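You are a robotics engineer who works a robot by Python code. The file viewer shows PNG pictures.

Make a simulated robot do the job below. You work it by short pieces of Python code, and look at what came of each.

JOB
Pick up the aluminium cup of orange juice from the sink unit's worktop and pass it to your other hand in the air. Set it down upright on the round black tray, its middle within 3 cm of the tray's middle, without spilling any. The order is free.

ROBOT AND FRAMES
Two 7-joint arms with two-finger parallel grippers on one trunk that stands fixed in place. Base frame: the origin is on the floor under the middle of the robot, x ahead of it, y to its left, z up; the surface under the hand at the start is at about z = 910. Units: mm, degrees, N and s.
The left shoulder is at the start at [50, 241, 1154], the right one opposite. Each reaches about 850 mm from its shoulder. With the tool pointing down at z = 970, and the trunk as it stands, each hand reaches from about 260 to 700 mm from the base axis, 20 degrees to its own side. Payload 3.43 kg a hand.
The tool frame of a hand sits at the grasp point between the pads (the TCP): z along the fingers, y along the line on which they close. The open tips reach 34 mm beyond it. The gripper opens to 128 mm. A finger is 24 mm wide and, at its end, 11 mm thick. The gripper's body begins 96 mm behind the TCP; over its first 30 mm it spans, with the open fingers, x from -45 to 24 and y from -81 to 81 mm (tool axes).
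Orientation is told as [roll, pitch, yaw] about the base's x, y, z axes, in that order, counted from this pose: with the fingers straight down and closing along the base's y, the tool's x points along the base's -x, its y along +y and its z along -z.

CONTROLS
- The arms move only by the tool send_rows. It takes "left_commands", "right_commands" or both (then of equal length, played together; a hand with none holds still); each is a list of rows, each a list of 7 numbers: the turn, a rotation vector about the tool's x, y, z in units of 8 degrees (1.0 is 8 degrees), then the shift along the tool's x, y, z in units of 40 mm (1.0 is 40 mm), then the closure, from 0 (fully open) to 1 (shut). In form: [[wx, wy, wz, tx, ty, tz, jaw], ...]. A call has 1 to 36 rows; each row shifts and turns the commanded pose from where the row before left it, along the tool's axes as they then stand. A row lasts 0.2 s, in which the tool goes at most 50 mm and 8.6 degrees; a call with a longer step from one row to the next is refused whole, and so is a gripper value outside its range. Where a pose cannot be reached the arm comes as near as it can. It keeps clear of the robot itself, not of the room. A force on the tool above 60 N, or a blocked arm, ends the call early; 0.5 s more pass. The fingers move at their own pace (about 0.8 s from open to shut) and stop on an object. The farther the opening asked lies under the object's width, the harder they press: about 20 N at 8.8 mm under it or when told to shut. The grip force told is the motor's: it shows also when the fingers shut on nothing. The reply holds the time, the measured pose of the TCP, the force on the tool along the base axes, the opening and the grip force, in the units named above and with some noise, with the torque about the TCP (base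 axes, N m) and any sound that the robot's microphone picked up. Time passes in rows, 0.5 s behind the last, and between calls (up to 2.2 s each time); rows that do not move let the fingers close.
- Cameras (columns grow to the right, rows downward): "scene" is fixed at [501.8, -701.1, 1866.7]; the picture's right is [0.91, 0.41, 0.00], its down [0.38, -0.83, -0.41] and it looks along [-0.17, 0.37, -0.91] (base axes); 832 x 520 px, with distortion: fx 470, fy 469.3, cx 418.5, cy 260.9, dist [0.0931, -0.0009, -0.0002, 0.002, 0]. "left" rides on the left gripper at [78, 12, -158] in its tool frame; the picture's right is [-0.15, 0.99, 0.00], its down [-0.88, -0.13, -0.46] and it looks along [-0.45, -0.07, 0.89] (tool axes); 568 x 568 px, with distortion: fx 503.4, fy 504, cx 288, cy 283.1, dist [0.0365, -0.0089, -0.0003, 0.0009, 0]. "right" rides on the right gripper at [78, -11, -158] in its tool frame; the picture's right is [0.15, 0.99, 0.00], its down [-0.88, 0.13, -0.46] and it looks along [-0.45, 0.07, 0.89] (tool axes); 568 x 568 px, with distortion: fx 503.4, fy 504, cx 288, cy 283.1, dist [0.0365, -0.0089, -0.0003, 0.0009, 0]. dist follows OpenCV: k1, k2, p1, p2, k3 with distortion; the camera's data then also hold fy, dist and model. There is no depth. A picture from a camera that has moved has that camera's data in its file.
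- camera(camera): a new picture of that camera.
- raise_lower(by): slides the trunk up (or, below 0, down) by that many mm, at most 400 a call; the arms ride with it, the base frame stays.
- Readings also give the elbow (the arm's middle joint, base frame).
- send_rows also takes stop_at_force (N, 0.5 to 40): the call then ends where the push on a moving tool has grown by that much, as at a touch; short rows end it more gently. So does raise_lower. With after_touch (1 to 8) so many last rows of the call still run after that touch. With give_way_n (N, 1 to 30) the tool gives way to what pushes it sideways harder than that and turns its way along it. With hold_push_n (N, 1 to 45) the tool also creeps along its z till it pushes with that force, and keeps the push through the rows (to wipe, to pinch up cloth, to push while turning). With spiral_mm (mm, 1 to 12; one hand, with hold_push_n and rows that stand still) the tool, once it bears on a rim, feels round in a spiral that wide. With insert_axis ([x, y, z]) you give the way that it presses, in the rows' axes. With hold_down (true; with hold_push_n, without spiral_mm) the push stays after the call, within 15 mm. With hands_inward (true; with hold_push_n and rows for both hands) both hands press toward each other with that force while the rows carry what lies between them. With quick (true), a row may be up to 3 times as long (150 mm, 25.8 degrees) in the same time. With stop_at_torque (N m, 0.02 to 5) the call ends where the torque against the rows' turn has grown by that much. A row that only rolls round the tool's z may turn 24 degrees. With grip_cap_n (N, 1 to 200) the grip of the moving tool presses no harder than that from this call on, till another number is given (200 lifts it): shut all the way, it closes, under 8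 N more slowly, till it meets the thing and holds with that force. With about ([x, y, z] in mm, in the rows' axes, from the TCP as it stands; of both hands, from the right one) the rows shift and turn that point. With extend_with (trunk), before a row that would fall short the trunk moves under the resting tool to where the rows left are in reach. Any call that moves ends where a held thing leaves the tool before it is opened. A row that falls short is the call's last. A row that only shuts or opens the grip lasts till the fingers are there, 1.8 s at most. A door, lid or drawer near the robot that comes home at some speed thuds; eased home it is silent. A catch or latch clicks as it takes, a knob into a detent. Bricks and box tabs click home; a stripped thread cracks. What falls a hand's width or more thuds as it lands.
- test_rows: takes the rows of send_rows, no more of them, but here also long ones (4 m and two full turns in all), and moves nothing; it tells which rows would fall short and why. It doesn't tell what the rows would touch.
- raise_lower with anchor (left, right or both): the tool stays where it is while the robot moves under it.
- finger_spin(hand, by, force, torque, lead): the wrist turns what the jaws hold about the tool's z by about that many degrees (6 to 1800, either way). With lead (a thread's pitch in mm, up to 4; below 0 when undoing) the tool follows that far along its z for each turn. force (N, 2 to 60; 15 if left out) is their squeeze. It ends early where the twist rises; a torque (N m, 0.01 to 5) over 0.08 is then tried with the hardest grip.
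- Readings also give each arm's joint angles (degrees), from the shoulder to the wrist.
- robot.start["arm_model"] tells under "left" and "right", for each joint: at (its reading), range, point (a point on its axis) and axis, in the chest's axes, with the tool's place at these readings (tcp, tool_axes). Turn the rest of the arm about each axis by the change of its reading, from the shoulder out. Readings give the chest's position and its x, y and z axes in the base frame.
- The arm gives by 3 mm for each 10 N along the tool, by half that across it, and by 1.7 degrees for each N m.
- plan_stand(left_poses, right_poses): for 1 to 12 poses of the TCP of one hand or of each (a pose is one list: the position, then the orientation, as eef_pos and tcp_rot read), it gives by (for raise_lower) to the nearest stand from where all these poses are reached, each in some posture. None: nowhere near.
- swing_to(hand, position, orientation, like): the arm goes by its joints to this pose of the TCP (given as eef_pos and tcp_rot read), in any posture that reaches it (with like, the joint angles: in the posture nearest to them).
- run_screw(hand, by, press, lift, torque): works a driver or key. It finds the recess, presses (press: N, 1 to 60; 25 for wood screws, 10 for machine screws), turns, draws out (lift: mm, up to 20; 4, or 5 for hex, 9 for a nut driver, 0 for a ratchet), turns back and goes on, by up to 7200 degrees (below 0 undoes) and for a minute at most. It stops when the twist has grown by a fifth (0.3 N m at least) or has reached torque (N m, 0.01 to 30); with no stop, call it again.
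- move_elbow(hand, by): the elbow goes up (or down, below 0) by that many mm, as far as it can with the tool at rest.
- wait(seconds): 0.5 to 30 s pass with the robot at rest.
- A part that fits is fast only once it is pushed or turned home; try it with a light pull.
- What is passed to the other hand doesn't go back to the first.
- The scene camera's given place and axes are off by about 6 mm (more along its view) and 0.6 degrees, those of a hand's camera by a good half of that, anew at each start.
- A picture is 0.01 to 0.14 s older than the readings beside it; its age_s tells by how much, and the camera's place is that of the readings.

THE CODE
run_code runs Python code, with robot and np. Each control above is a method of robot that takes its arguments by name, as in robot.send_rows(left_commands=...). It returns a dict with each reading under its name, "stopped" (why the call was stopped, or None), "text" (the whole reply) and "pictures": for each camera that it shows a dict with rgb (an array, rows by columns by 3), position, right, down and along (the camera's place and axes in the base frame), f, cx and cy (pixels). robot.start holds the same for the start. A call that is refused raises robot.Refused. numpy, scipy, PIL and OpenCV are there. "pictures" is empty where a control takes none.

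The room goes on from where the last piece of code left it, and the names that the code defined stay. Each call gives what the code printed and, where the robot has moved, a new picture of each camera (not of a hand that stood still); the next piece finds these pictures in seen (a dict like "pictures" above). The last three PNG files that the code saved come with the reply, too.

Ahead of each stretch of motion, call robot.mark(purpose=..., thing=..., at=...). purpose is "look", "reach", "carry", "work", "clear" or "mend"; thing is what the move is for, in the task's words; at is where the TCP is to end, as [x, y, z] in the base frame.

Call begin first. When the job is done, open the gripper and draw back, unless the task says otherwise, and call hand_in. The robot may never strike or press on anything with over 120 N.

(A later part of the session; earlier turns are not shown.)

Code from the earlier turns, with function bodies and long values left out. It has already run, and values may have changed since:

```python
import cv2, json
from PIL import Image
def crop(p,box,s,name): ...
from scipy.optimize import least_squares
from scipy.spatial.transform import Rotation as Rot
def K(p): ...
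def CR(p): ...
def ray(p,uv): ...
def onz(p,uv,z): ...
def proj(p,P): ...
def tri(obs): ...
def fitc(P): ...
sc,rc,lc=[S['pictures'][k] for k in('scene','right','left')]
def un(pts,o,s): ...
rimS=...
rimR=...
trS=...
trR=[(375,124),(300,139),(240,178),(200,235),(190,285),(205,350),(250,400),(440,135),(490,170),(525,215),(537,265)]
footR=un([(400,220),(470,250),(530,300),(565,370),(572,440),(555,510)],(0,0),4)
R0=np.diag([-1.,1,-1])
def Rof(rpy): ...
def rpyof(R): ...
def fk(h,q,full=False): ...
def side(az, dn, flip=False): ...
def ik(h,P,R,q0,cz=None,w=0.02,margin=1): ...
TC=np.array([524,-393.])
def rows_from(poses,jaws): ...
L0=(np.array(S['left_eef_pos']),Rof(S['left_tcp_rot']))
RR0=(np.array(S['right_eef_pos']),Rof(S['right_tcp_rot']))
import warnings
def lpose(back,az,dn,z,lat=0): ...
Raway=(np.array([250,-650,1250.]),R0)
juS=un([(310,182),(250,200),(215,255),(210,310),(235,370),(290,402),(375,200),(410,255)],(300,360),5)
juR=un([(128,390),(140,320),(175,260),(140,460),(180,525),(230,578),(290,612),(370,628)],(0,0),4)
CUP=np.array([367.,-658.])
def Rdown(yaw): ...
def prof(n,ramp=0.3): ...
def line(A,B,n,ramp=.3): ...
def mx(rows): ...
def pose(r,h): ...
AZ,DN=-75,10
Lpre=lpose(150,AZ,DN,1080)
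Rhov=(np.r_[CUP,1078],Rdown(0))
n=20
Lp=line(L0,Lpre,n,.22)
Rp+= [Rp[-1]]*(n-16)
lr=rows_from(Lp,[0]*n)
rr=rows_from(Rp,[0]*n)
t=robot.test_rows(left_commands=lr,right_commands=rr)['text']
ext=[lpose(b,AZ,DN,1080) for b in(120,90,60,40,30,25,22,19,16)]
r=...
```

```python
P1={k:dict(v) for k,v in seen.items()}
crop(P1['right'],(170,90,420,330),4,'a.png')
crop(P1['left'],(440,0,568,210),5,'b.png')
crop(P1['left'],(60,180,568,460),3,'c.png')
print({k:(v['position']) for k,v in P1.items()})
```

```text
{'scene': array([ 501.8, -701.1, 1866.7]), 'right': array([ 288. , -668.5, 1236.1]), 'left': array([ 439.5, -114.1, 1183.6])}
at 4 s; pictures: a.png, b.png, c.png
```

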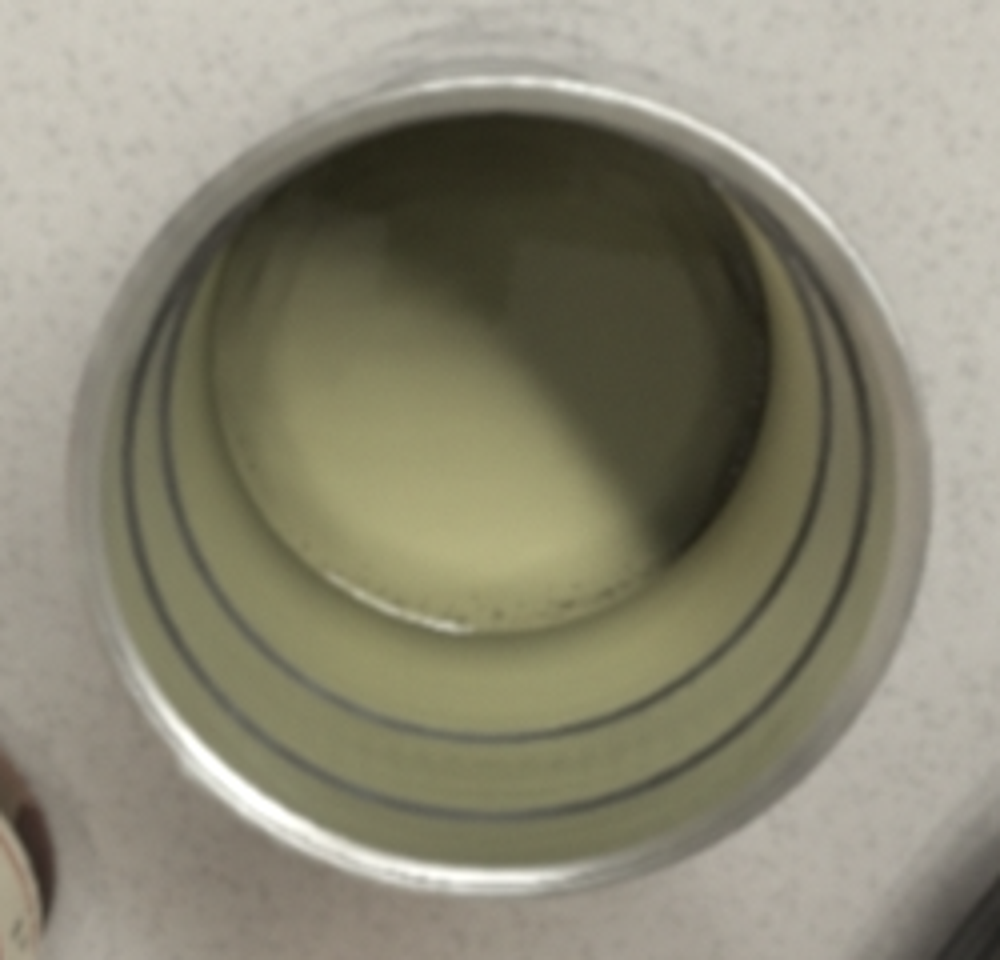

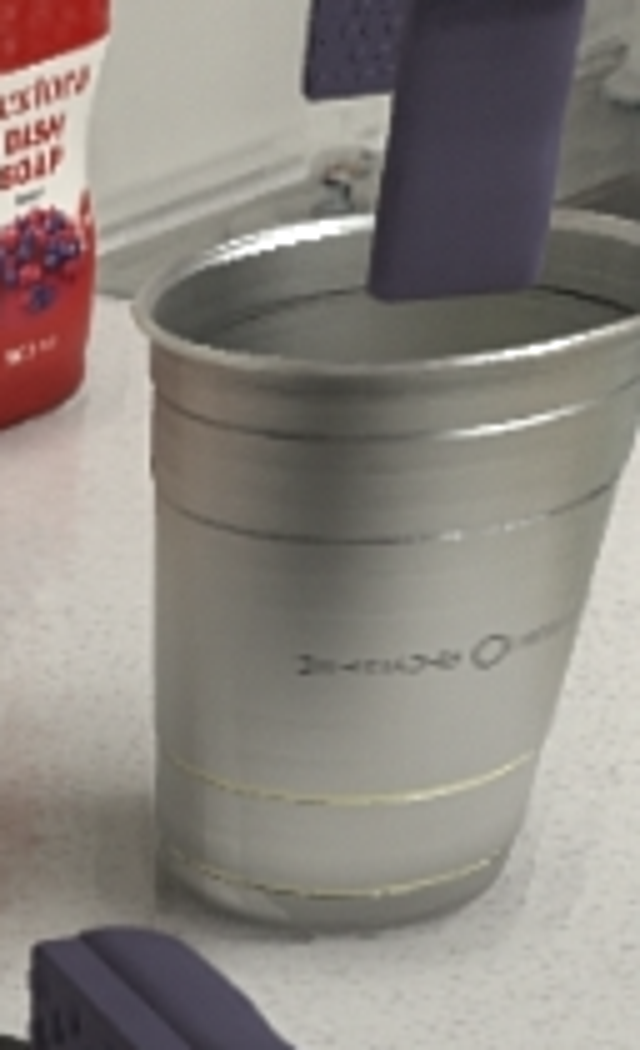

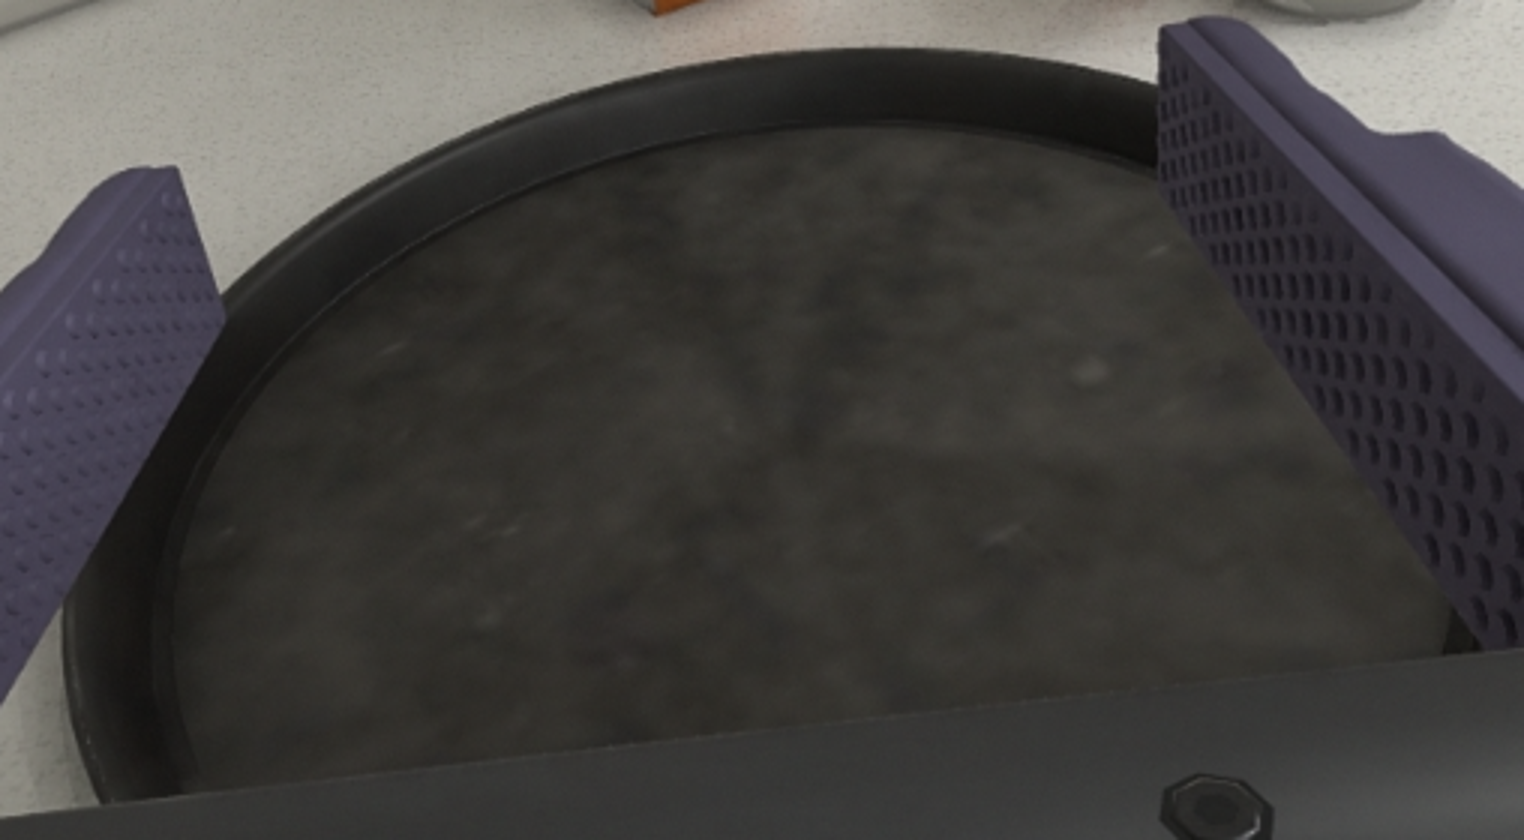

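```python
rimR1=un([(500,74),(380,90),(260,145),(160,235),(95,340),(66,480),(90,620),(170,760),(280,845),(400,888),(500,897),(640,872),(760,805),(860,700),(920,575),(932,480),(905,350),(840,235),(740,140),(620,86)],(170,90),4)
rimL1=un([(132,315),(160,272),(220,238),(300,218),(580,210),(630,218)],(440,0),5)
rimL1n=un([(150,338),(220,368),(320,382),(420,381),(520,366),(600,342)],(440,0),5)
footL1=un([(200,908),(260,928),(330,935),(400,928),(460,905)],(440,0),5)
trL1=un([(900,47),(780,54),(650,76),(500,125),(380,185),(260,265),(1020,54),(1130,76),(63,620),(70,700),(95,785)],(60,180),3)
flL1=un([(880,124),(740,134),(600,168),(470,218),(350,290),(260,380),(200,490),(175,600),(180,720),(1020,136),(1120,163),(1447,640)],(60,180),3)
flS=un([(540,196),(400,225),(280,300),(195,410),(165,550),(200,710),(290,840),(420,925),(600,957),(760,915),(880,800),(942,600),(915,450),(830,320),(690,225)],(380,220),5)
marks=[[('s',un([(345,555)],(380,220),5)[0]),('r0',(339,219)),('l1',un([(1090,371)],(60,180),3)[0])],
       [('s',un([(442,446)],(380,220),5)[0]),('r0',(394,244)),('l1',un([(1008,537)],(60,180),3)[0])],
       [('s',un([(255,657)],(380,220),5)[0]),('l1',un([(1160,251)],(60,180),3)[0])],
       [('s',un([(817,753)],(380,220),5)[0]),('l1',un([(393,349)],(60,180),3)[0])]]
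Lq=pose(r,'left');Rq=pose(r,'right')
def tp(Pq,v): return Pq[0]+Pq[1]@np.array(v,float)
for nm,p,Q in(('r',P1['right'],Rq),('l',P1['left'],Lq)):
    print(nm,proj(p,[tp(Q,(x,y,34)) for x in(12,-12) for y in(-64,64)]))
print('right tips in left',(proj(P1['left'],[tp(Rq,(x,y,34)) for x in(12,-12) for y in(-64,64,75)])-(440,0)+.5)*5)
print('left tips in scene',proj(P1['scene'],[tp(Lq,(12,y,34)) for y in(-64,64)]))
for z in range(1005,1030,5): print(z,fitc(onz(sc,rimS,z)),fitc(onz(rc,rimR,z)),fitc(onz(P1['right'],rimR1,z)),fitc(onz(P1['left'],np.r_[rimL1,rimL1n],z)))
for z in range(920,945,5): print('tray',z,fitc(onz(sc,trS,z)),fitc(onz(rc,trR,z)),fitc(onz(P1['left'],trL1,z)))
for z in range(895,920,5): print('floor',z,fitc(onz(sc,flS,z)),fitc(onz(P1['left'],flL1,z)))
cams={'s':sc,'r0':rc,'l1':P1['left'],'r1':P1['right']}
for m in marks: print(tri([(cams[c],uv) for c,uv in m]))
for z in(900,905,910): print('foot',z,onz(P1['left'],footL1,z)[:,:2].round().tolist(),np.linalg.norm(onz(P1['left'],footL1,z)[:,:2]-CUP,axis=1))
crop(P1['right'],(80,170,150,270),8,'a.png');crop(P1['right'],(420,220,490,320),8,'b.png');crop(P1['scene'],(460,170,580,270),8,'c.png')
```

```text
r [[129.6 188. ]
 [447.5 232.8]
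 [129.4 244.5]
 [431.2 284.8]]
l [[131.9 236.1]
 [448.7 190.9]
 [148.  287.6]
 [448.7 247. ]]
right tips in left [[442.  110.5]
 [536.6 295.3]
 [546.8 315.2]
 [312.6 124.9]
 [376.5 310.1]
 [383.4 329.9]]
left tips in scene [[544.2 249.9]
 [474.3 239.8]]
1005 [ 366.5 -658.3   49.1    0.5] [ 369.4 -663.6   50.6    0.3] [ 371.3 -653.4   52.     0.3] [ 351.5 -740.9   60.5    2.7]
1010 [ 367.3 -658.5   48.9    0.5] [ 368.3 -661.4   49.9    0.3] [ 369.5 -653.7   50.9    0.3] [ 354.  -723.4   58.8    2.6]
1015 [ 368.1 -658.7   48.6    0.5] [ 367.1 -659.3   49.2    0.3] [ 367.7 -654.    49.8    0.3] [ 356.4 -705.8   57.1    2.6]
1020 [ 368.9 -659.    48.3    0.5] [ 366.  -657.2   48.6    0.3] [ 365.9 -654.3   48.6    0.3] [ 358.9 -688.3   55.4    2.5]
1025 [ 369.6 -659.2   48.     0.5] [ 364.8 -655.1   47.9    0.3] [ 364.1 -654.7   47.5    0.3] [ 361.4 -670.7   53.7    2.4]
tray 920 [ 524.7 -391.2  177.2    1.3] [ 527.8 -390.1  178.9    0.8] [ 522.2 -407.6  188.3    0.8]
tray 925 [ 524.6 -392.9  176.3    1.3] [ 525.1 -391.3  176.9    0.8] [ 520.6 -402.1  184.8    0.7]
tray 930 [ 524.4 -394.5  175.3    1.3] [ 522.5 -392.5  175.     0.8] [ 519.1 -396.5  181.2    0.7]
tray 935 [ 524.3 -396.2  174.4    1.3] [ 519.8 -393.7  173.1    0.8] [ 517.5 -390.9  177.6    0.7]
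tray 940 [ 524.2 -397.8  173.5    1.3] [ 517.2 -394.9  171.2    0.8] [ 515.9 -385.4  174.1    0.7]
floor 895 [ 525.3 -387.   163.4    1.7] [ 528.1 -415.   170.4    1.2]
floor 900 [ 525.2 -388.6  162.6    1.7] [ 526.6 -409.8  167.4    1.2]
floor 905 [ 525.1 -390.2  161.7    1.7] [ 525.  -404.6  164.5    1.2]
floor 910 [ 525.  -391.9  160.9    1.7] [ 523.5 -399.3  161.5    1.2]
floor 915 [ 524.9 -393.5  160.1    1.7] [ 522.  -394.1  158.6    1.1]
(array([ 445.3, -429.8,  912.8]), [array([-0.9, -1. ]), array([-1.6,  1. ]), array([-1.8,  0.9])])
(array([ 463.5, -369.1,  911.9]), [array([-1.4, -0.8]), array([-1.1,  0.8]), array([-3.4,  0.7])])
(array([ 428.5, -485.3,  912.7]), [array([-1.1, -0.5]), array([-3.1,  0.1])])
(array([ 647.8, -427.9,  913.5]), [array([-0.9, -0. ]), array([-1.9,  0. ])])
foot 900 [[389.0, -660.0], [378.0, -649.0], [364.0, -645.0], [350.0, -648.0], [337.0, -657.0]] [22.4 13.7 13.  20.  29.9]
foot 905 [[390.0, -650.0], [379.0, -640.0], [365.0, -636.0], [351.0, -638.0], [339.0, -648.0]] [24.6 21.5 22.1 25.1 29.9]
foot 910 [[391.0, -640.0], [380.0, -631.0], [367.0, -627.0], [353.0, -629.0], [341.0, -638.0]] [29.9 30.3 31.4 32.3 32.9]
at 4 s; pictures: a.png, b.png, c.png
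```

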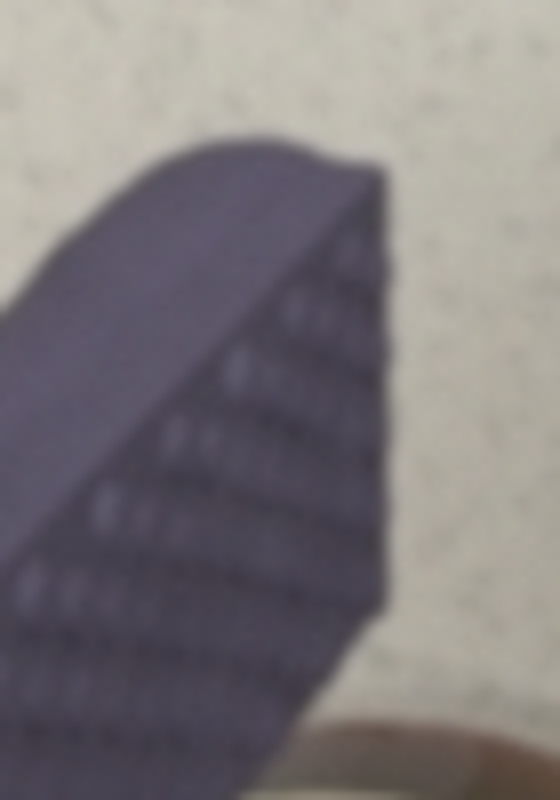

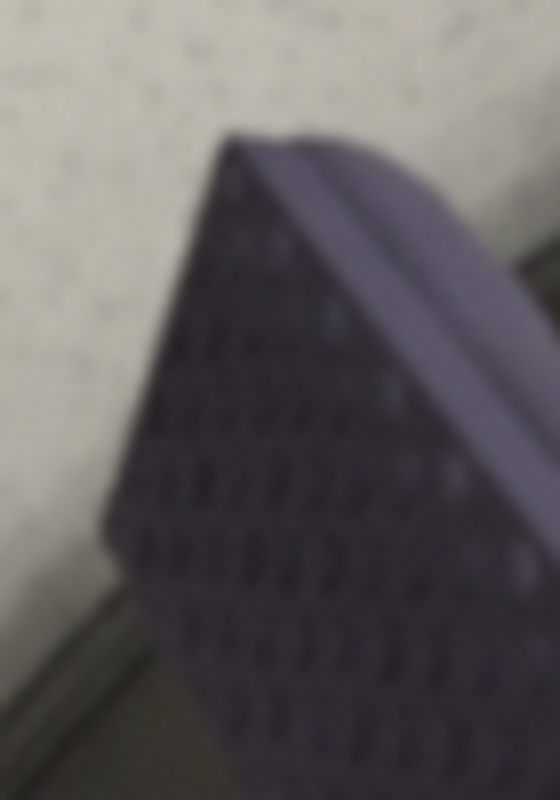

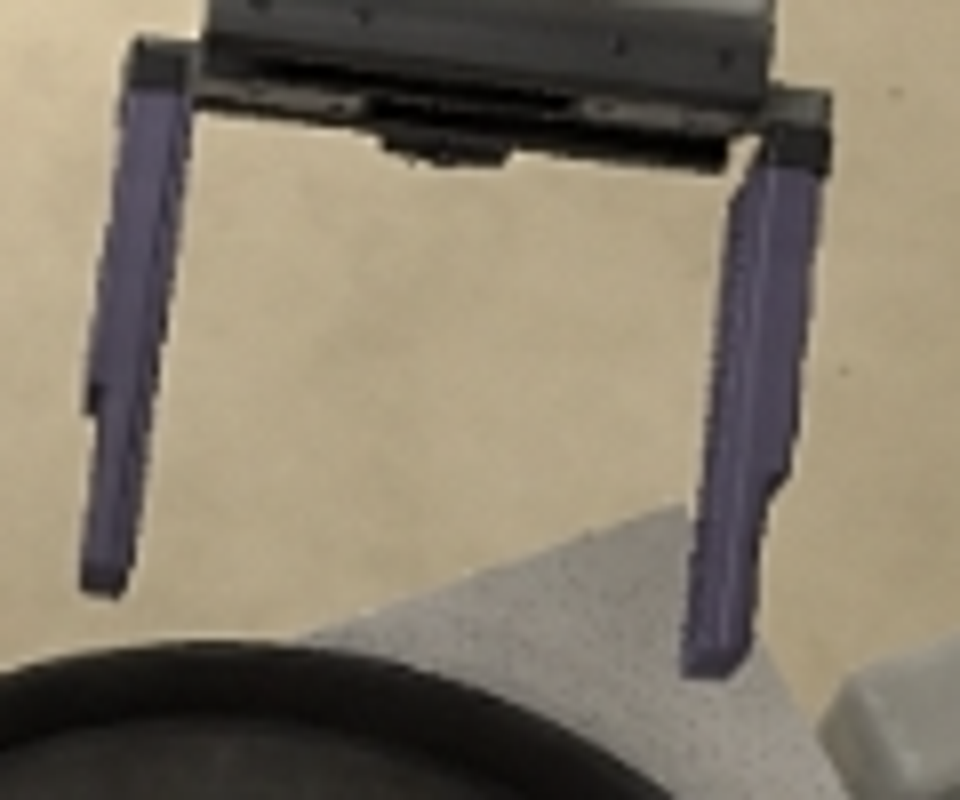

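```python
def adj(p,d):
    q=dict(p);C=CR(p)
    q['position']=np.array(p['position'])+d[:3]@C
    C2=Rot.from_rotvec(d[3:],degrees=True).as_matrix()@C
    q['right'],q['down'],q['along']=C2
    return q
def cres(p,uv,c,z,rad):
    # pixel distance of observed points from a projected level circle
    P=onz(p,uv,z);v=P[:,:2]-c;a0=np.arctan2(v[:,1],v[:,0]);out=[]
    f=lambda a:proj(p,np.c_[c[0]+rad*np.cos(a),c[1]+rad*np.sin(a),np.full(len(a),z)])
    uv=np.array(uv,float);a=a0.copy()
    for _ in range(3):
        p0=f(a);T=(f(a+1e-3)-p0)/1e-3;a=a+np.clip(((uv-p0)*T).sum(1)/(T**2).sum(1),-.3,.3)
    p0=f(a);T=(f(a+1e-3)-p0);T/=np.linalg.norm(T,axis=1)[:,None]
    e=uv-p0;return e[:,0]*T[:,1]-e[:,1]*T[:,0]
tipR=np.r_[un([(386,166),(387,610)],(80,170),8),un([(226,133),(100,535)],(420,220),8)]
tipL=np.r_[un([(178,167),(225,322)],(60,180),3),un([(1159,27),(1158,185)],(60,180),3)]
tipT=[(12,-64,34),(-12,-64,34),(12,64,34),(-12,64,34)]
def res(x):
    ds,dr,dl=x[:6],x[6:12],x[12:18]
    c={'s':adj(sc,ds),'r0':adj(rc,dr),'r1':adj(P1['right'],dr),'l1':adj(P1['left'],dl)}
    cup=x[18:20];zr,rr_=x[20:22];tc=x[22:24];zt,rt,zf,rf=x[24:28];M=x[28:36].reshape(4,2);dw,dz,dx=x[36:39]
    o=[ds/[3,3,5,.4,.4,.4],dr/[2,2,3,.25,.25,.25],dl/[2,2,3,.25,.25,.25],[dw/1,dz/1,dx/1]]
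    o+=[cres(c['s'],rimS,cup,zr,rr_)/1.5,cres(c['r0'],rimR,cup,zr,rr_)/1.5,cres(c['r1'],rimR1,cup,zr,rr_)/2,cres(c['l1'],rimL1,cup,zr+1.5,rr_)/1.5,cres(c['l1'],rimL1n,cup,zr-1.5,rr_)/1.5]
    o+=[cres(c['s'],trS,tc,zt,rt)/1.5,cres(c['r0'],trR,tc,zt,rt)/1.5,cres(c['l1'],trL1,tc,zt,rt)/2,cres(c['s'],flS,tc,zf,rf)/2,cres(c['l1'],flL1,tc,zf,rf)/2]
    for m,X in zip(marks,M):
        for k,uv in m:o.append((proj(c[k],[X[0],X[1],zf])[0]-uv)/.8)
    T=[(a+np.sign(a)*dx,b+np.sign(b)*dw,cc+dz) for a,b,cc in tipT]
    o.append((proj(c['r1'],[tp(Rq,v) for v in T])-tipR).ravel()/1.5)
    o.append((proj(c['l1'],[tp(Lq,v) for v in T])-tipL).ravel()/1.5)
    o.append((proj(c['l1'],[tp(Rq,(-12,-64,34)),tp(Rq,(-12,75,34)),tp(Rq,(12,75,34))])-un([(305,100),(372,302),(535,290)],(440,0),5)).ravel()/3)
    o.append((proj(c['s'],[tp(Lq,(12,-64,34)),tp(Lq,(12,64,34))])-un([(690,676),(122,598)],(460,170),8)).ravel()/1.5)
    return np.concatenate(o)
x0=np.r_[np.zeros(18),366,-656,1022,48,523,-394,932,175,912,160,445,-430,463,-369,428,-485,648,-428,0,0,0]
sol=least_squares(res,x0,diff_step=None,x_scale=1.,jac='3-point');x=sol.x
np.set_printoptions(precision=2)
print('scene',x[:6],'\nright',x[6:12],'\nleft',x[12:18],'\ncup',x[18:22],'tray',x[22:28],x[36:],np.sqrt(np.mean(sol.fun**2)))
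print(np.sqrt(np.diag(np.linalg.inv(sol.jac.T@sol.jac)))[18:28]); print(sol.fun[-26:])
DS,DR,DL=x[:6],x[6:12],x[12:18]
for z in(905,908,911): print(z,np.linalg.norm(onz(adj(P1['left'],DL),footL1,z)[:,:2]-x[18:20],axis=1),fitc(onz(adj(rc,DR),footR,z)))
```

```text
scene [-0.25 -2.26  3.7  -0.22  0.18 -0.36] 
right [-0.72  0.1  -2.24 -0.2  -0.24 -0.02] 
left [ 3.28  0.12  2.57  0.19  0.04 -0.14] 
cup [ 362.76 -654.57 1025.85   47.76] tray [ 518.51 -391.9   933.27  174.24  914.08  157.65] [ 1.18 -0.2  -0.36] 0.5116922488341004
[0.56 0.41 0.91 0.22 0.72 0.86 1.14 0.54 0.85 0.7 ]
[-0.07  0.59 -0.28 -0.23 -0.04  0.08  0.01 -0.19  0.15  0.01  0.84 -0.7  -0.13 -0.57  0.26  1.19 -0.18  0.24 -0.06  0.44  0.04  0.21  0.39 -1.28  0.81 -1.24]
905 [28.31 25.63 25.01 25.85 28.05] [ 366.5 -659.3   37.8    0.3]
908 [31.48 30.72 30.61 30.54 30.36] [ 365.9 -658.4   37.5    0.3]
911 [35.3  35.98 36.22 35.51 33.52] [ 365.4 -657.4   37.3    0.3]
at 4 s; pictures: none, as the robot has not moved
```

```python
np.set_printoptions(precision=1)
CUP=np.array([363.3,-654.8]);TC=np.array([519.,-392.])
A=pose(r,'right');B=(np.r_[CUP,1024],A[1])
rr=rows_from(line(A,B,5,.45),[0]*5)+[[0,0,0,0,0,0,1.]]
robot.mark(purpose='reach',thing='aluminium cup of orange juice',at=[float(v) for v in B[0]])
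r=robot.send_rows(right_commands=rr,grip_cap_n=12);print(r['text'])
```

```text
time: 7.5
left_eef_pos: [485.9, -248.4, 1077.9]
left_tcp_rot: [-0.7, 79.6, 104.2]
left_force: [-0.2, 0.1, -0.5]
left_torque: [-0.01, 0.01, -0.01]
left_width: 128.0
left_grip_force: 0.1
left_joint angles: [101.2, 6.2, -109.1, 89.6, 134.6, 8.4, 148.2]
left_elbow: [354.9, 254.5, 1207.9]
right_eef_pos: [362.9, -656.4, 1022.7]
right_tcp_rot: [0.0, -0.1, 0.0]
right_force: [-0.2, 1.0, -0.6]
right_torque: [-0.01, 0.02, -0.02]
right_width: 92.8
right_grip_force: 8.8
right_joint angles: [113.9, 18.9, 96.0, 66.7, 63.8, 86.8, 96.3]
right_elbow: [314.0, -360.7, 1269.6]
right joints allow a turn about the tool's z of: [80.0, -300.0]
trunk travel left (down, up): [-325.0, 76.0]
chest position: [0.6, 0.7, 1152.9]
chest axes: [[1.0, 0.0, 0.0], [0.0, 1.0, 0.0], [0.0, 0.0, 1.0]]
at 8 s; pictures: scene, right
```

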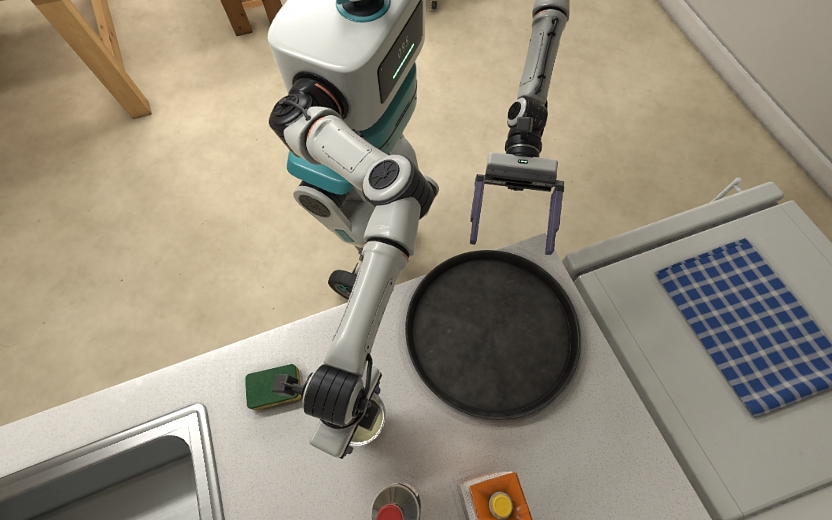

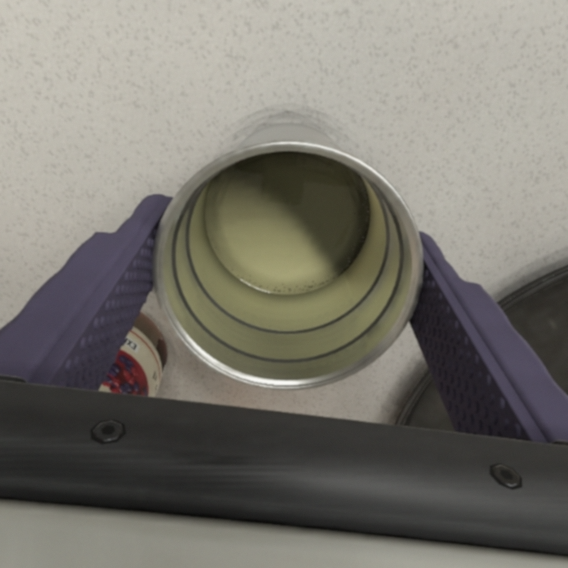

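```python
P2={k:dict(v) for k,v in seen.items()}
Rg=pose(r,'right');Lq2=pose(r,'left')
u=np.array([np.cos(np.radians(AZ)),np.sin(np.radians(AZ))])
CH=TC-9*u
B=(np.r_[CH,1123],Rdown(15))
def bez(A,B,c1,c2,n,ramp=.4,rot0=.15):
    tt=np.linspace(0,1,400)[:,None]
    C=(1-tt)**3*A[0]+3*(1-tt)**2*tt*c1+3*(1-tt)*tt**2*c2+tt**3*B[0]
    s=np.r_[0,np.cumsum(np.linalg.norm(np.diff(C,axis=0),axis=1))];s/=s[-1]
    w=Rot.from_matrix(A[1].T@B[1]).as_rotvec();o=[]
    for v in prof(n,ramp):
        k=np.clip((v-rot0)/(1-rot0),0,1)
        o.append((np.array([np.interp(v,s,C[:,i]) for i in range(3)]),A[1]@Rot.from_rotvec(w*k).as_matrix()))
    return o
Rp=bez(Rg,B,Rg[0]+[0,0,110],B[0]+[-85,-150,0],16)
print(np.array([p[0] for p in Rp]))
rr=rows_from(Rp,[1]*16);print(mx(rr))
ext=[lpose(b,AZ,DN,1079) for b in(120,90,60,40,30,24,21,18,15,12)]
Rall=Rp+[B]*len(ext)
print(robot.test_rows(left_commands=rows_from([Lq2]*17+ext,[0]*36),right_commands=rows_from(Rall,[1]*36))['text'])
ext=[lpose(b,AZ,DN,1079) for b in(120,90,60,40,30,22,22,22,22)]
Rall=Rp+[B]*6+[(B[0]+[0,0,55],B[1]),(B[0]+[-60,-70,75],B[1]),(B[0]+[-160,-190,75],B[1])]
print(robot.test_rows(left_commands=rows_from([Lq2]*17+ext,[0]*36),right_commands=rows_from(Rall,[1]*36))['text'])
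```

```text
[[ 362.9 -656.4 1022.7]
 [ 362.9 -656.3 1026.6]
 [ 363.4 -655.5 1038.1]
 [ 365.5 -651.7 1056.1]
 [ 371.4 -641.2 1077.1]
 [ 382.1 -622.2 1095.5]
 [ 396.1 -597.2 1108. ]
 [ 411.4 -569.9 1115.4]
 [ 427.  -542.2 1119.6]
 [ 442.7 -514.3 1121.8]
 [ 458.4 -486.3 1122.9]
 [ 473.8 -459.  1123.2]
 [ 488.  -434.  1123.2]
 [ 499.9 -412.9 1123.1]
 [ 509.  -396.8 1123. ]
 [ 514.7 -386.7 1123. ]
 [ 516.7 -383.3 1123. ]]
(np.float64(1.6), np.float64(32.1))
left hand would fall short: row 25, 26 (row 25: the arm would meet the robot's body; short by 3.0 mm and 0.0 degrees; no clear posture reaches the last pose from here; with extend_with the robot looks for a place from which the rows are in reach)
every row is in reach
at 8 s; pictures: scene
```

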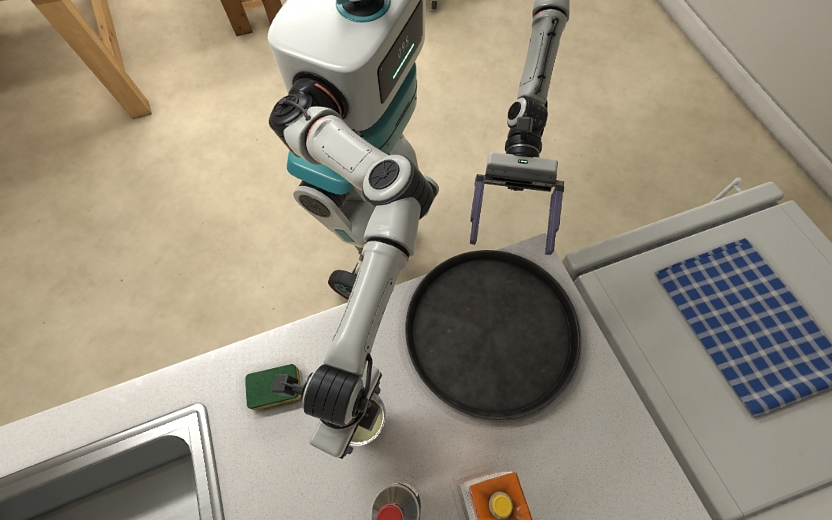

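```python
CH=TC-10*u
B=(np.r_[CH,1123],Rdown(15))
Rp=bez(Rg,B,Rg[0]+[0,0,110],B[0]+[-85,-150,0],16)
rr=rows_from(Rp,[1]*16)
robot.mark(purpose='carry',thing='aluminium cup of orange juice',at=[float(v) for v in B[0]])
r=robot.send_rows(right_commands=rr);print(r['text'])
pl=robot.camera(camera='left')['pictures']['left'];Image.fromarray(pl['rgb']).resize((1136,1136),Image.BICUBIC).save('a.png')
```

```text
time: 10.1
left_eef_pos: [486.9, -247.9, 1077.5]
left_tcp_rot: [-0.9, 79.6, 104.1]
left_force: [0.7, 0.6, -0.1]
left_torque: [-0.04, -0.01, 0.03]
left_width: 128.0
left_grip_force: 0.1
left_joint angles: [101.3, 6.2, -109.1, 89.6, 134.7, 8.4, 148.2]
left_elbow: [357.4, 256.0, 1206.6]
right_eef_pos: [450.4, -500.2, 1123.3]
right_tcp_rot: [-0.3, 0.0, 8.7]
right_force: [-0.7, -0.4, -0.4]
right_torque: [0.0, -0.05, -0.03]
right_width: 62.5
right_grip_force: 0.0
right_joint angles: [119.2, -5.2, 92.7, 71.2, 62.2, 98.9, 103.7]
right_elbow: [321.6, -231.7, 1302.4]
right joints allow a turn about the tool's z of: [70.0, -300.0]
trunk travel left (down, up): [-324.0, 77.0]
chest position: [-0.2, -1.1, 1152.6]
chest axes: [[1.0, 0.0001, 0.0002], [-0.0001, 1.0, 0.0009], [-0.0002, -0.0009, 1.0]]
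stopped in row 11 (right hand): the held thing left the tool; the commanded pose is now the measured one
at 10 s; pictures: scene, right, a.png
```

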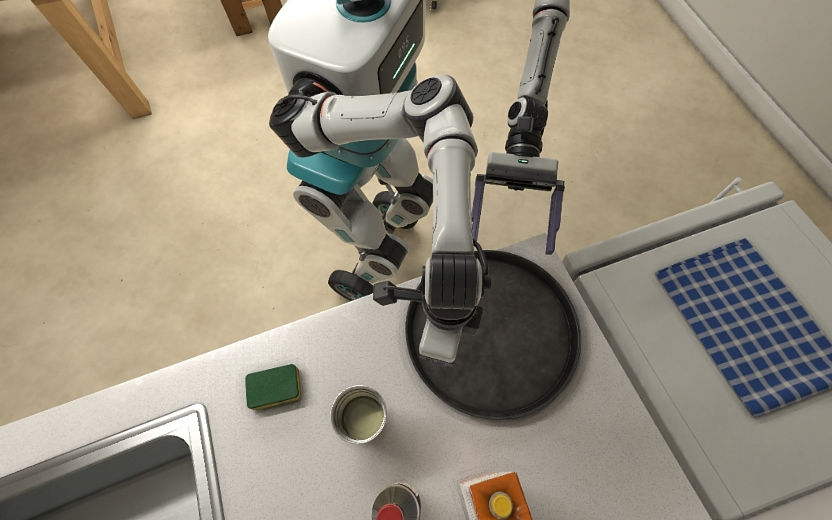

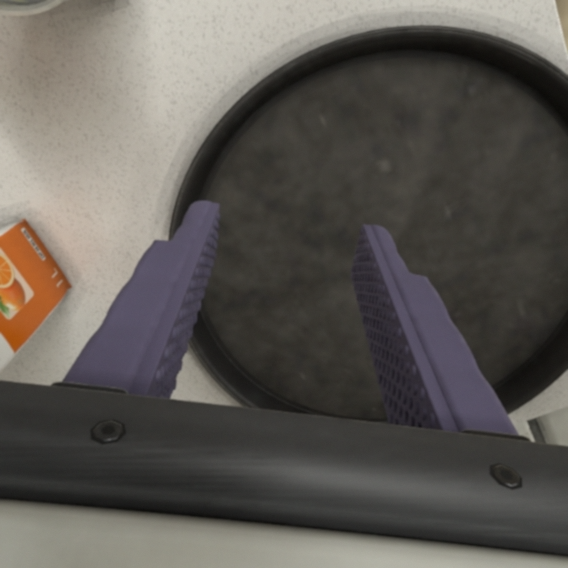

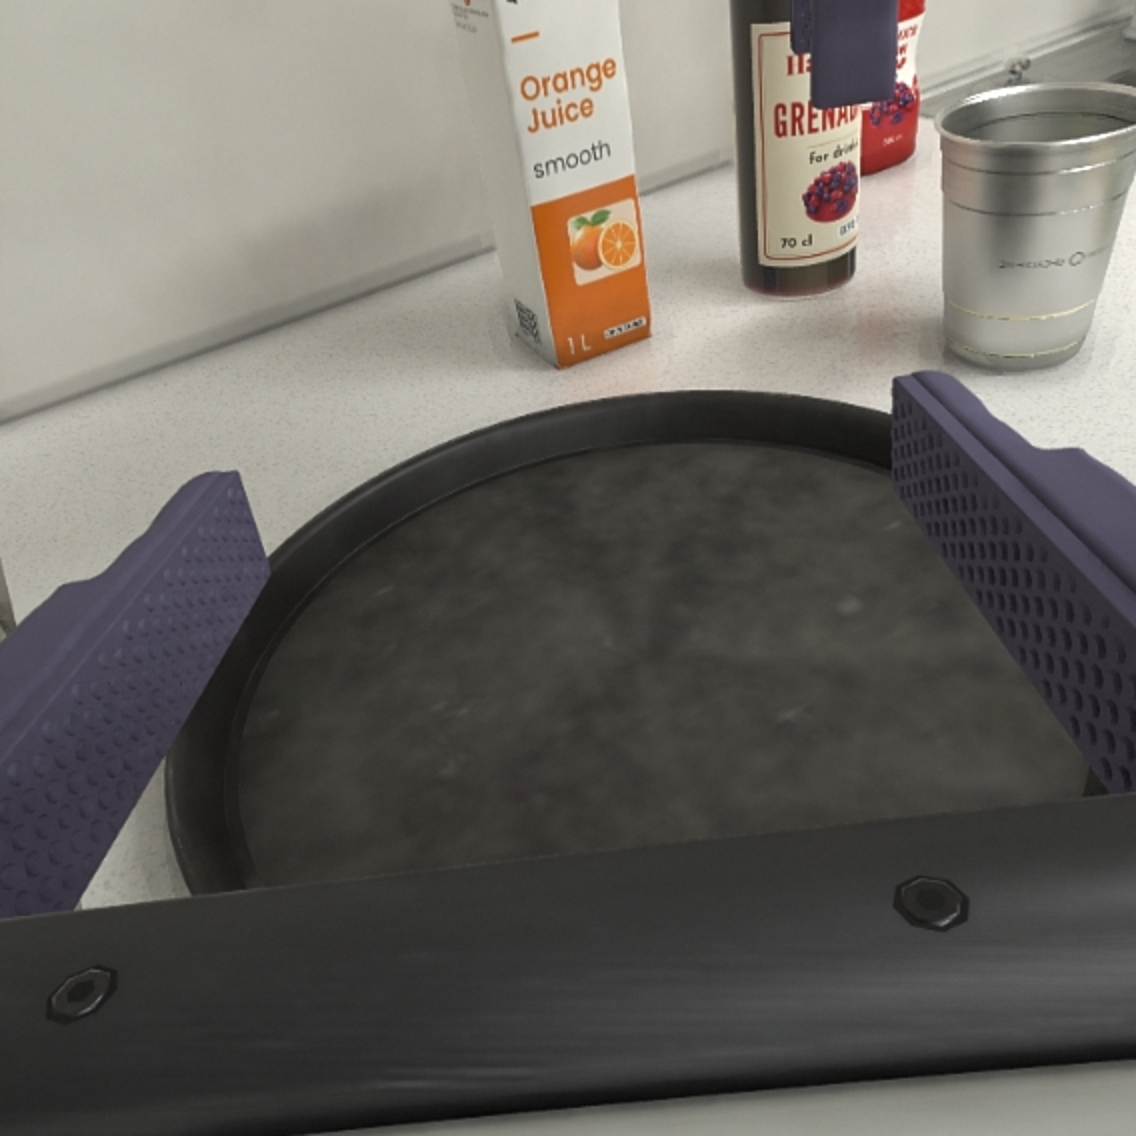

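```python
P3={k:dict(v) for k,v in seen.items()};P3['left']=pl
w=robot.wait(seconds=0.5);print(w['text'])
a=np.array(Image.fromarray(sc['rgb']).crop((315,370,405,460)).resize((540,540),Image.BICUBIC))
b=np.array(Image.fromarray(P3['scene']['rgb']).crop((315,370,405,460)).resize((540,540),Image.BICUBIC))
Image.fromarray(np.hstack([a,b])).save('a.png')
a=np.array(Image.fromarray(P1['left']['rgb']).crop((440,20,568,210)).resize((640,950),Image.BICUBIC))
b=np.array(Image.fromarray(pl['rgb']).crop((440,20,568,210)).resize((640,950),Image.BICUBIC))
Image.fromarray(np.hstack([a,b])).save('b.png')
crop(P2['right'],(120,120,460,400),4,'c.png')
```

```text
time: 12.6
left_eef_pos: [486.5, -247.8, 1077.7]
left_tcp_rot: [-0.7, 79.8, 104.1]
left_force: [0.4, -0.3, -0.4]
left_mean force: [0.13, 0.01, -0.04]
left_torque: [0.0, 0.01, 0.0]
left_width: 128.0
left_grip_force: 0.0
left_joint angles: [101.2, 6.2, -109.0, 89.6, 134.7, 8.3, 148.1]
left_elbow: [356.4, 257.7, 1206.5]
right_eef_pos: [450.8, -499.0, 1123.1]
right_tcp_rot: [-0.3, 0.1, 8.4]
right_force: [0.4, 1.0, -1.0]
right_mean force: [0.18, 0.01, 0.19]
right_torque: [0.01, -0.05, 0.0]
right_width: 0.0
right_grip_force: 14.5
right_joint angles: [119.1, -5.2, 92.7, 71.1, 62.3, 99.0, 104.1]
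right_elbow: [321.6, -231.7, 1302.4]
trunk travel left (down, up): [-324.0, 77.0]
chest position: [0.6, -0.1, 1152.1]
chest axes: [[1.0, 0.0, 0.0], [0.0, 1.0, 0.0], [0.0, 0.0, 1.0]]
at 13 s; pictures: scene, right, a.png, b.png, c.png
```

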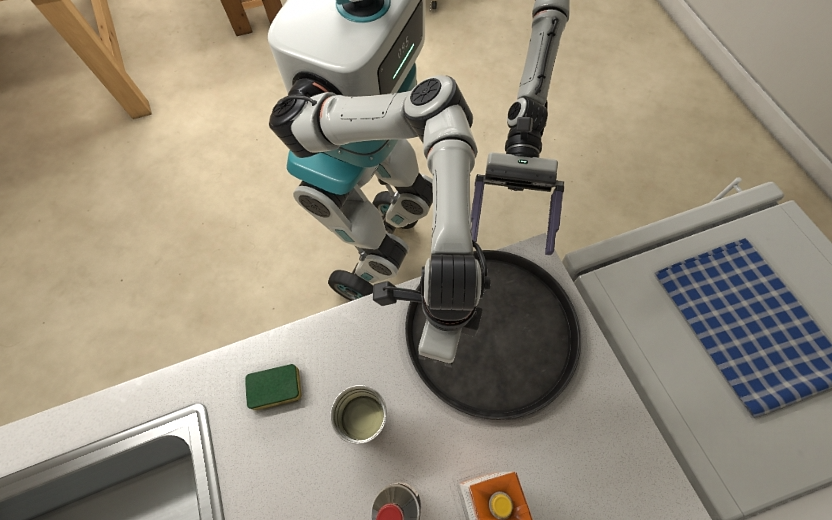

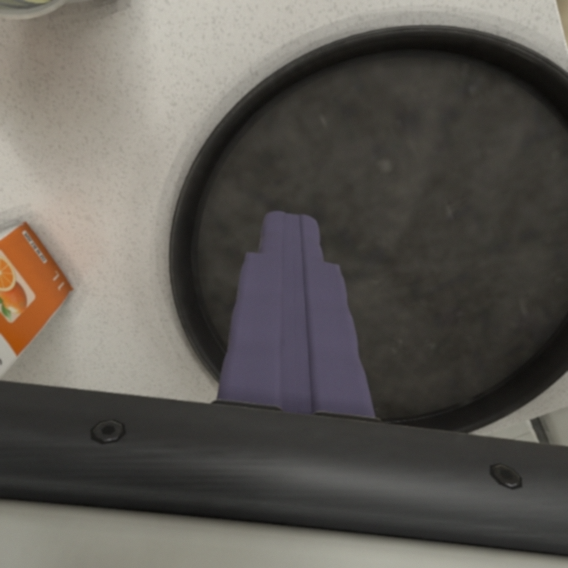

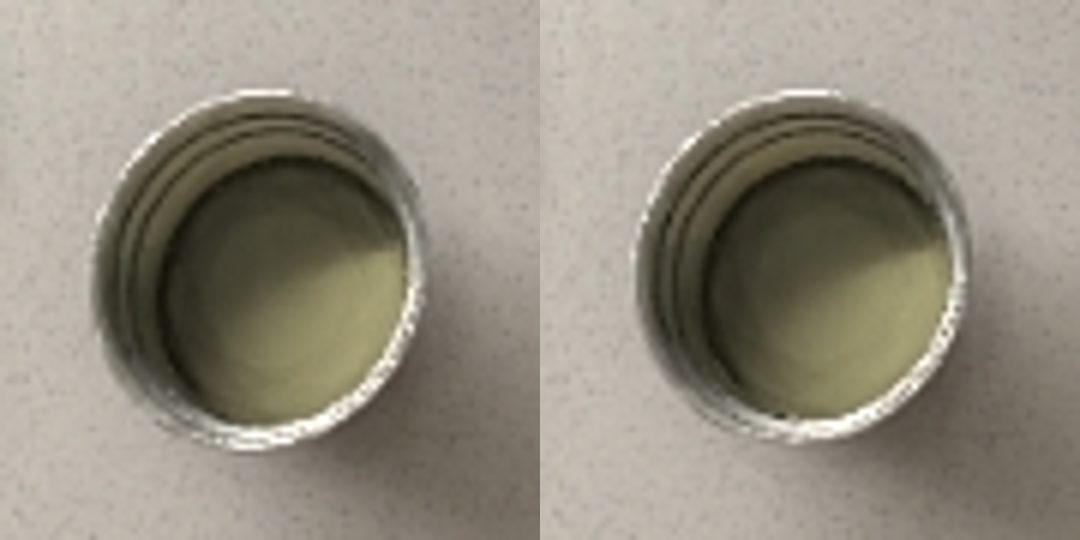

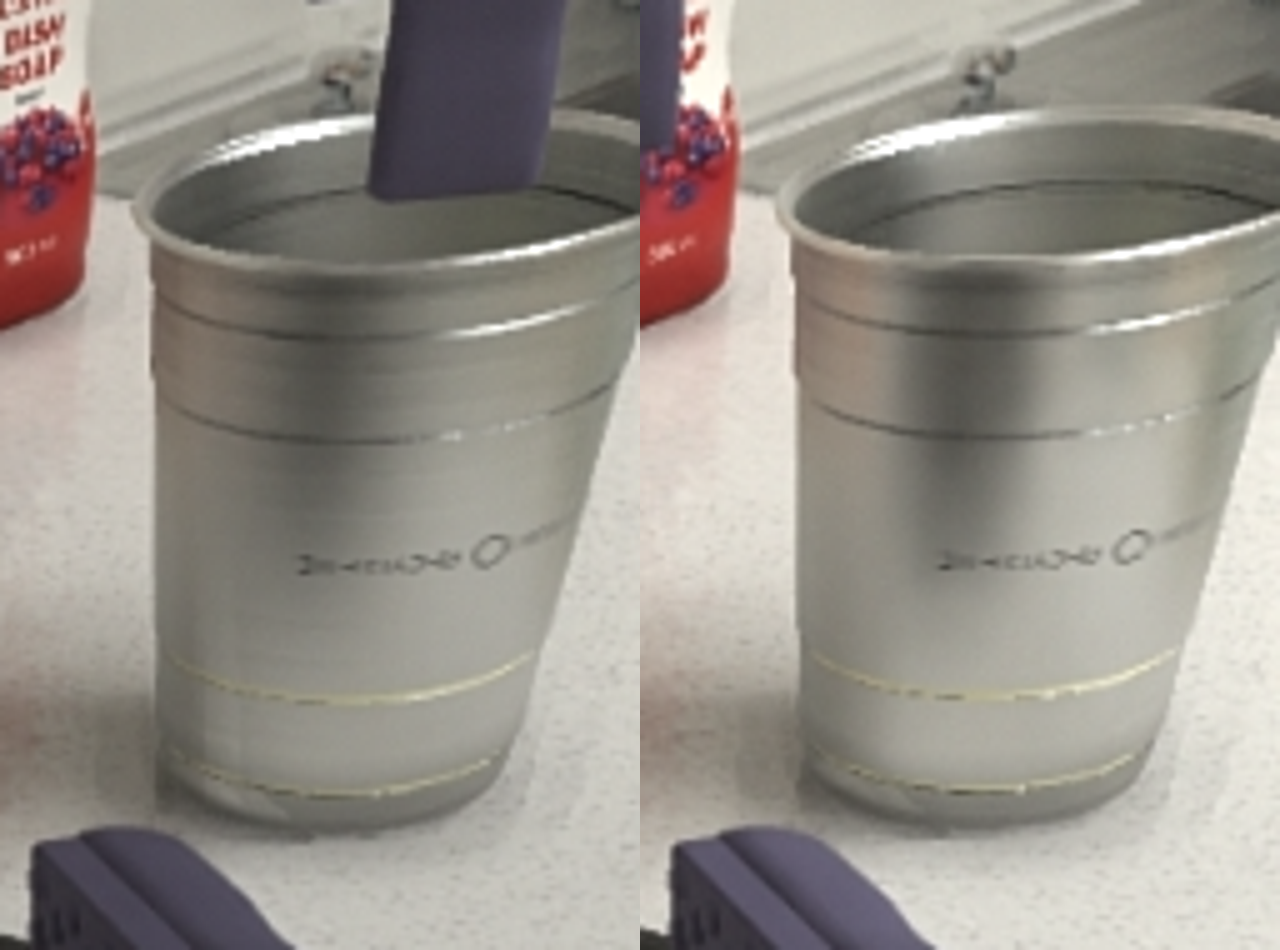

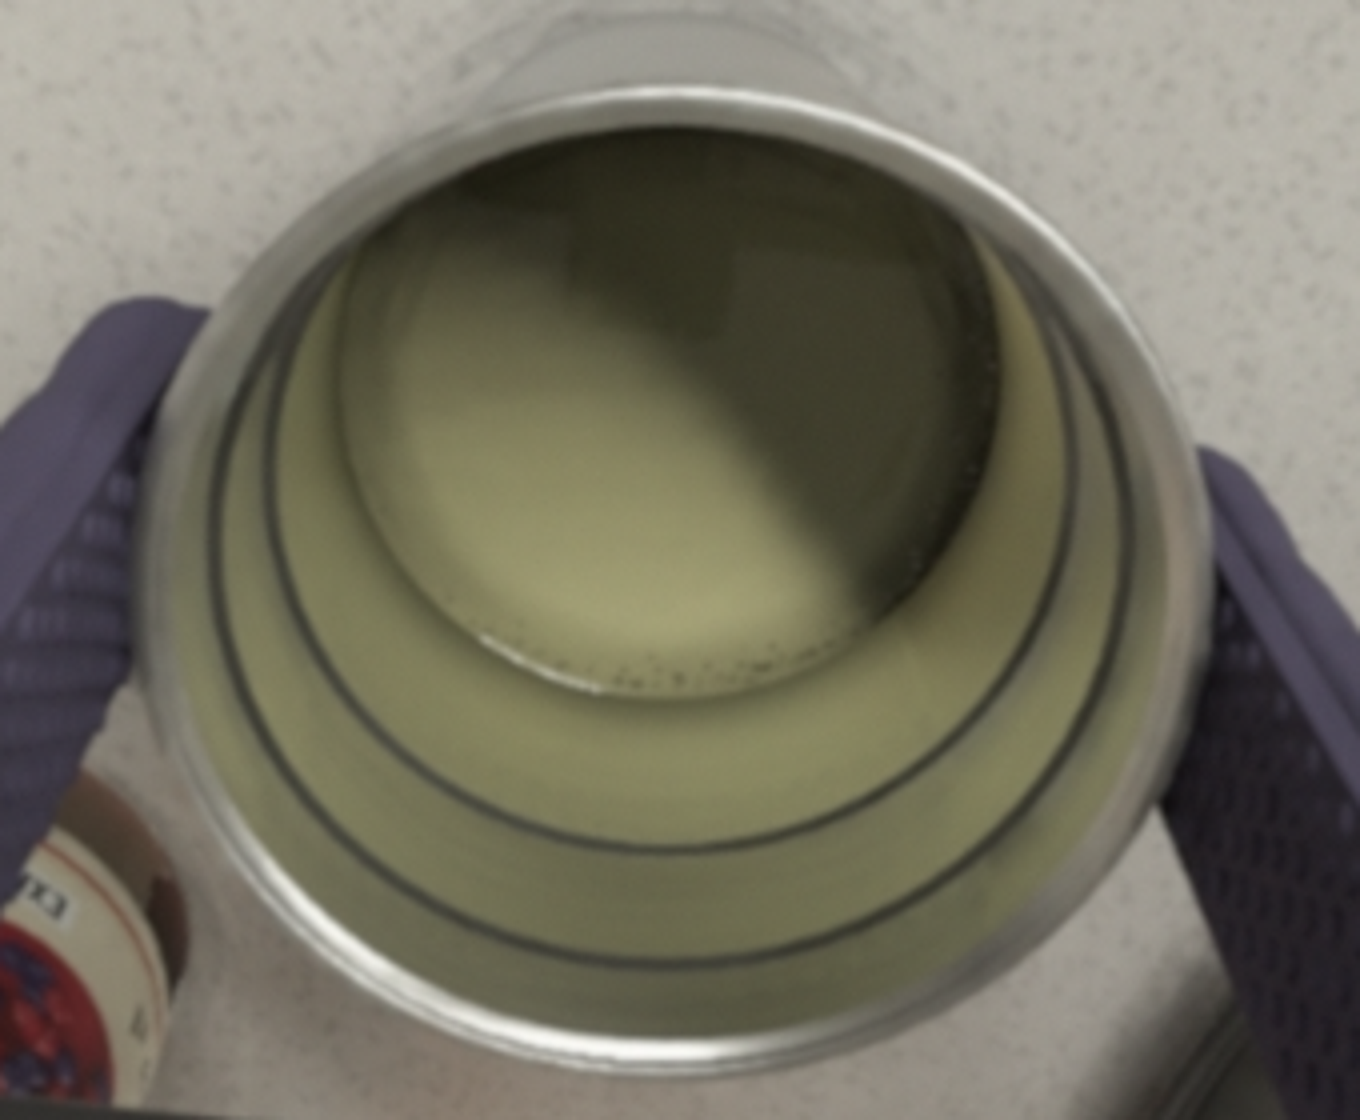

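```python
from scipy.ndimage import map_coordinates
def rect(p,c,z,half=62,s=6):
    g=(np.arange(2*half*s)+.5)/s-half
    X,Y=np.meshgrid(g,-g)
    uv=proj(p,np.c_[X.ravel()+c[0],Y.ravel()+c[1],np.full(X.size,z)])
    im=cv2.remap(p['rgb'],uv[:,0].reshape(X.shape).astype('f4'),uv[:,1].reshape(X.shape).astype('f4'),cv2.INTER_CUBIC)
    return im
def ring(im,rads,half=62,s=6):
    im=im.copy()
    for rad in rads:
        for a in np.radians(np.arange(0,360,5)):
            cv2.circle(im,(int(round((half+rad*np.cos(a))*s)),int(round((half+rad*np.sin(a))*s))),1,(255,0,0),-1)
    return im
c0=np.array([362.8,-654.6])
Image.fromarray(np.hstack([ring(rect(adj(P1['right'],DR),c0,1025.8),[47.8]),ring(rect(adj(P2['right'],DR),c0,1025.8),[47.8])])).save('a.png')
Image.fromarray(np.hstack([ring(rect(adj(sc,DS),c0,1025.8),[47.8]),ring(rect(adj(seen['scene'],DS),c0,1025.8),[47.8])])).save('b.png')
pl2=robot.camera(camera='left')['pictures']['left']
a=np.array(Image.fromarray(P1['left']['rgb']).crop((460,30,568,115)).resize((1080,850),Image.BICUBIC))
b=np.array(Image.fromarray(pl2['rgb']).crop((460,30,568,115)).resize((1080,850),Image.BICUBIC))
Image.fromarray(np.vstack([a[:700],b[:700]])).save('c.png')
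```

```text
at 13 s; pictures: a.png, b.png, c.png
```

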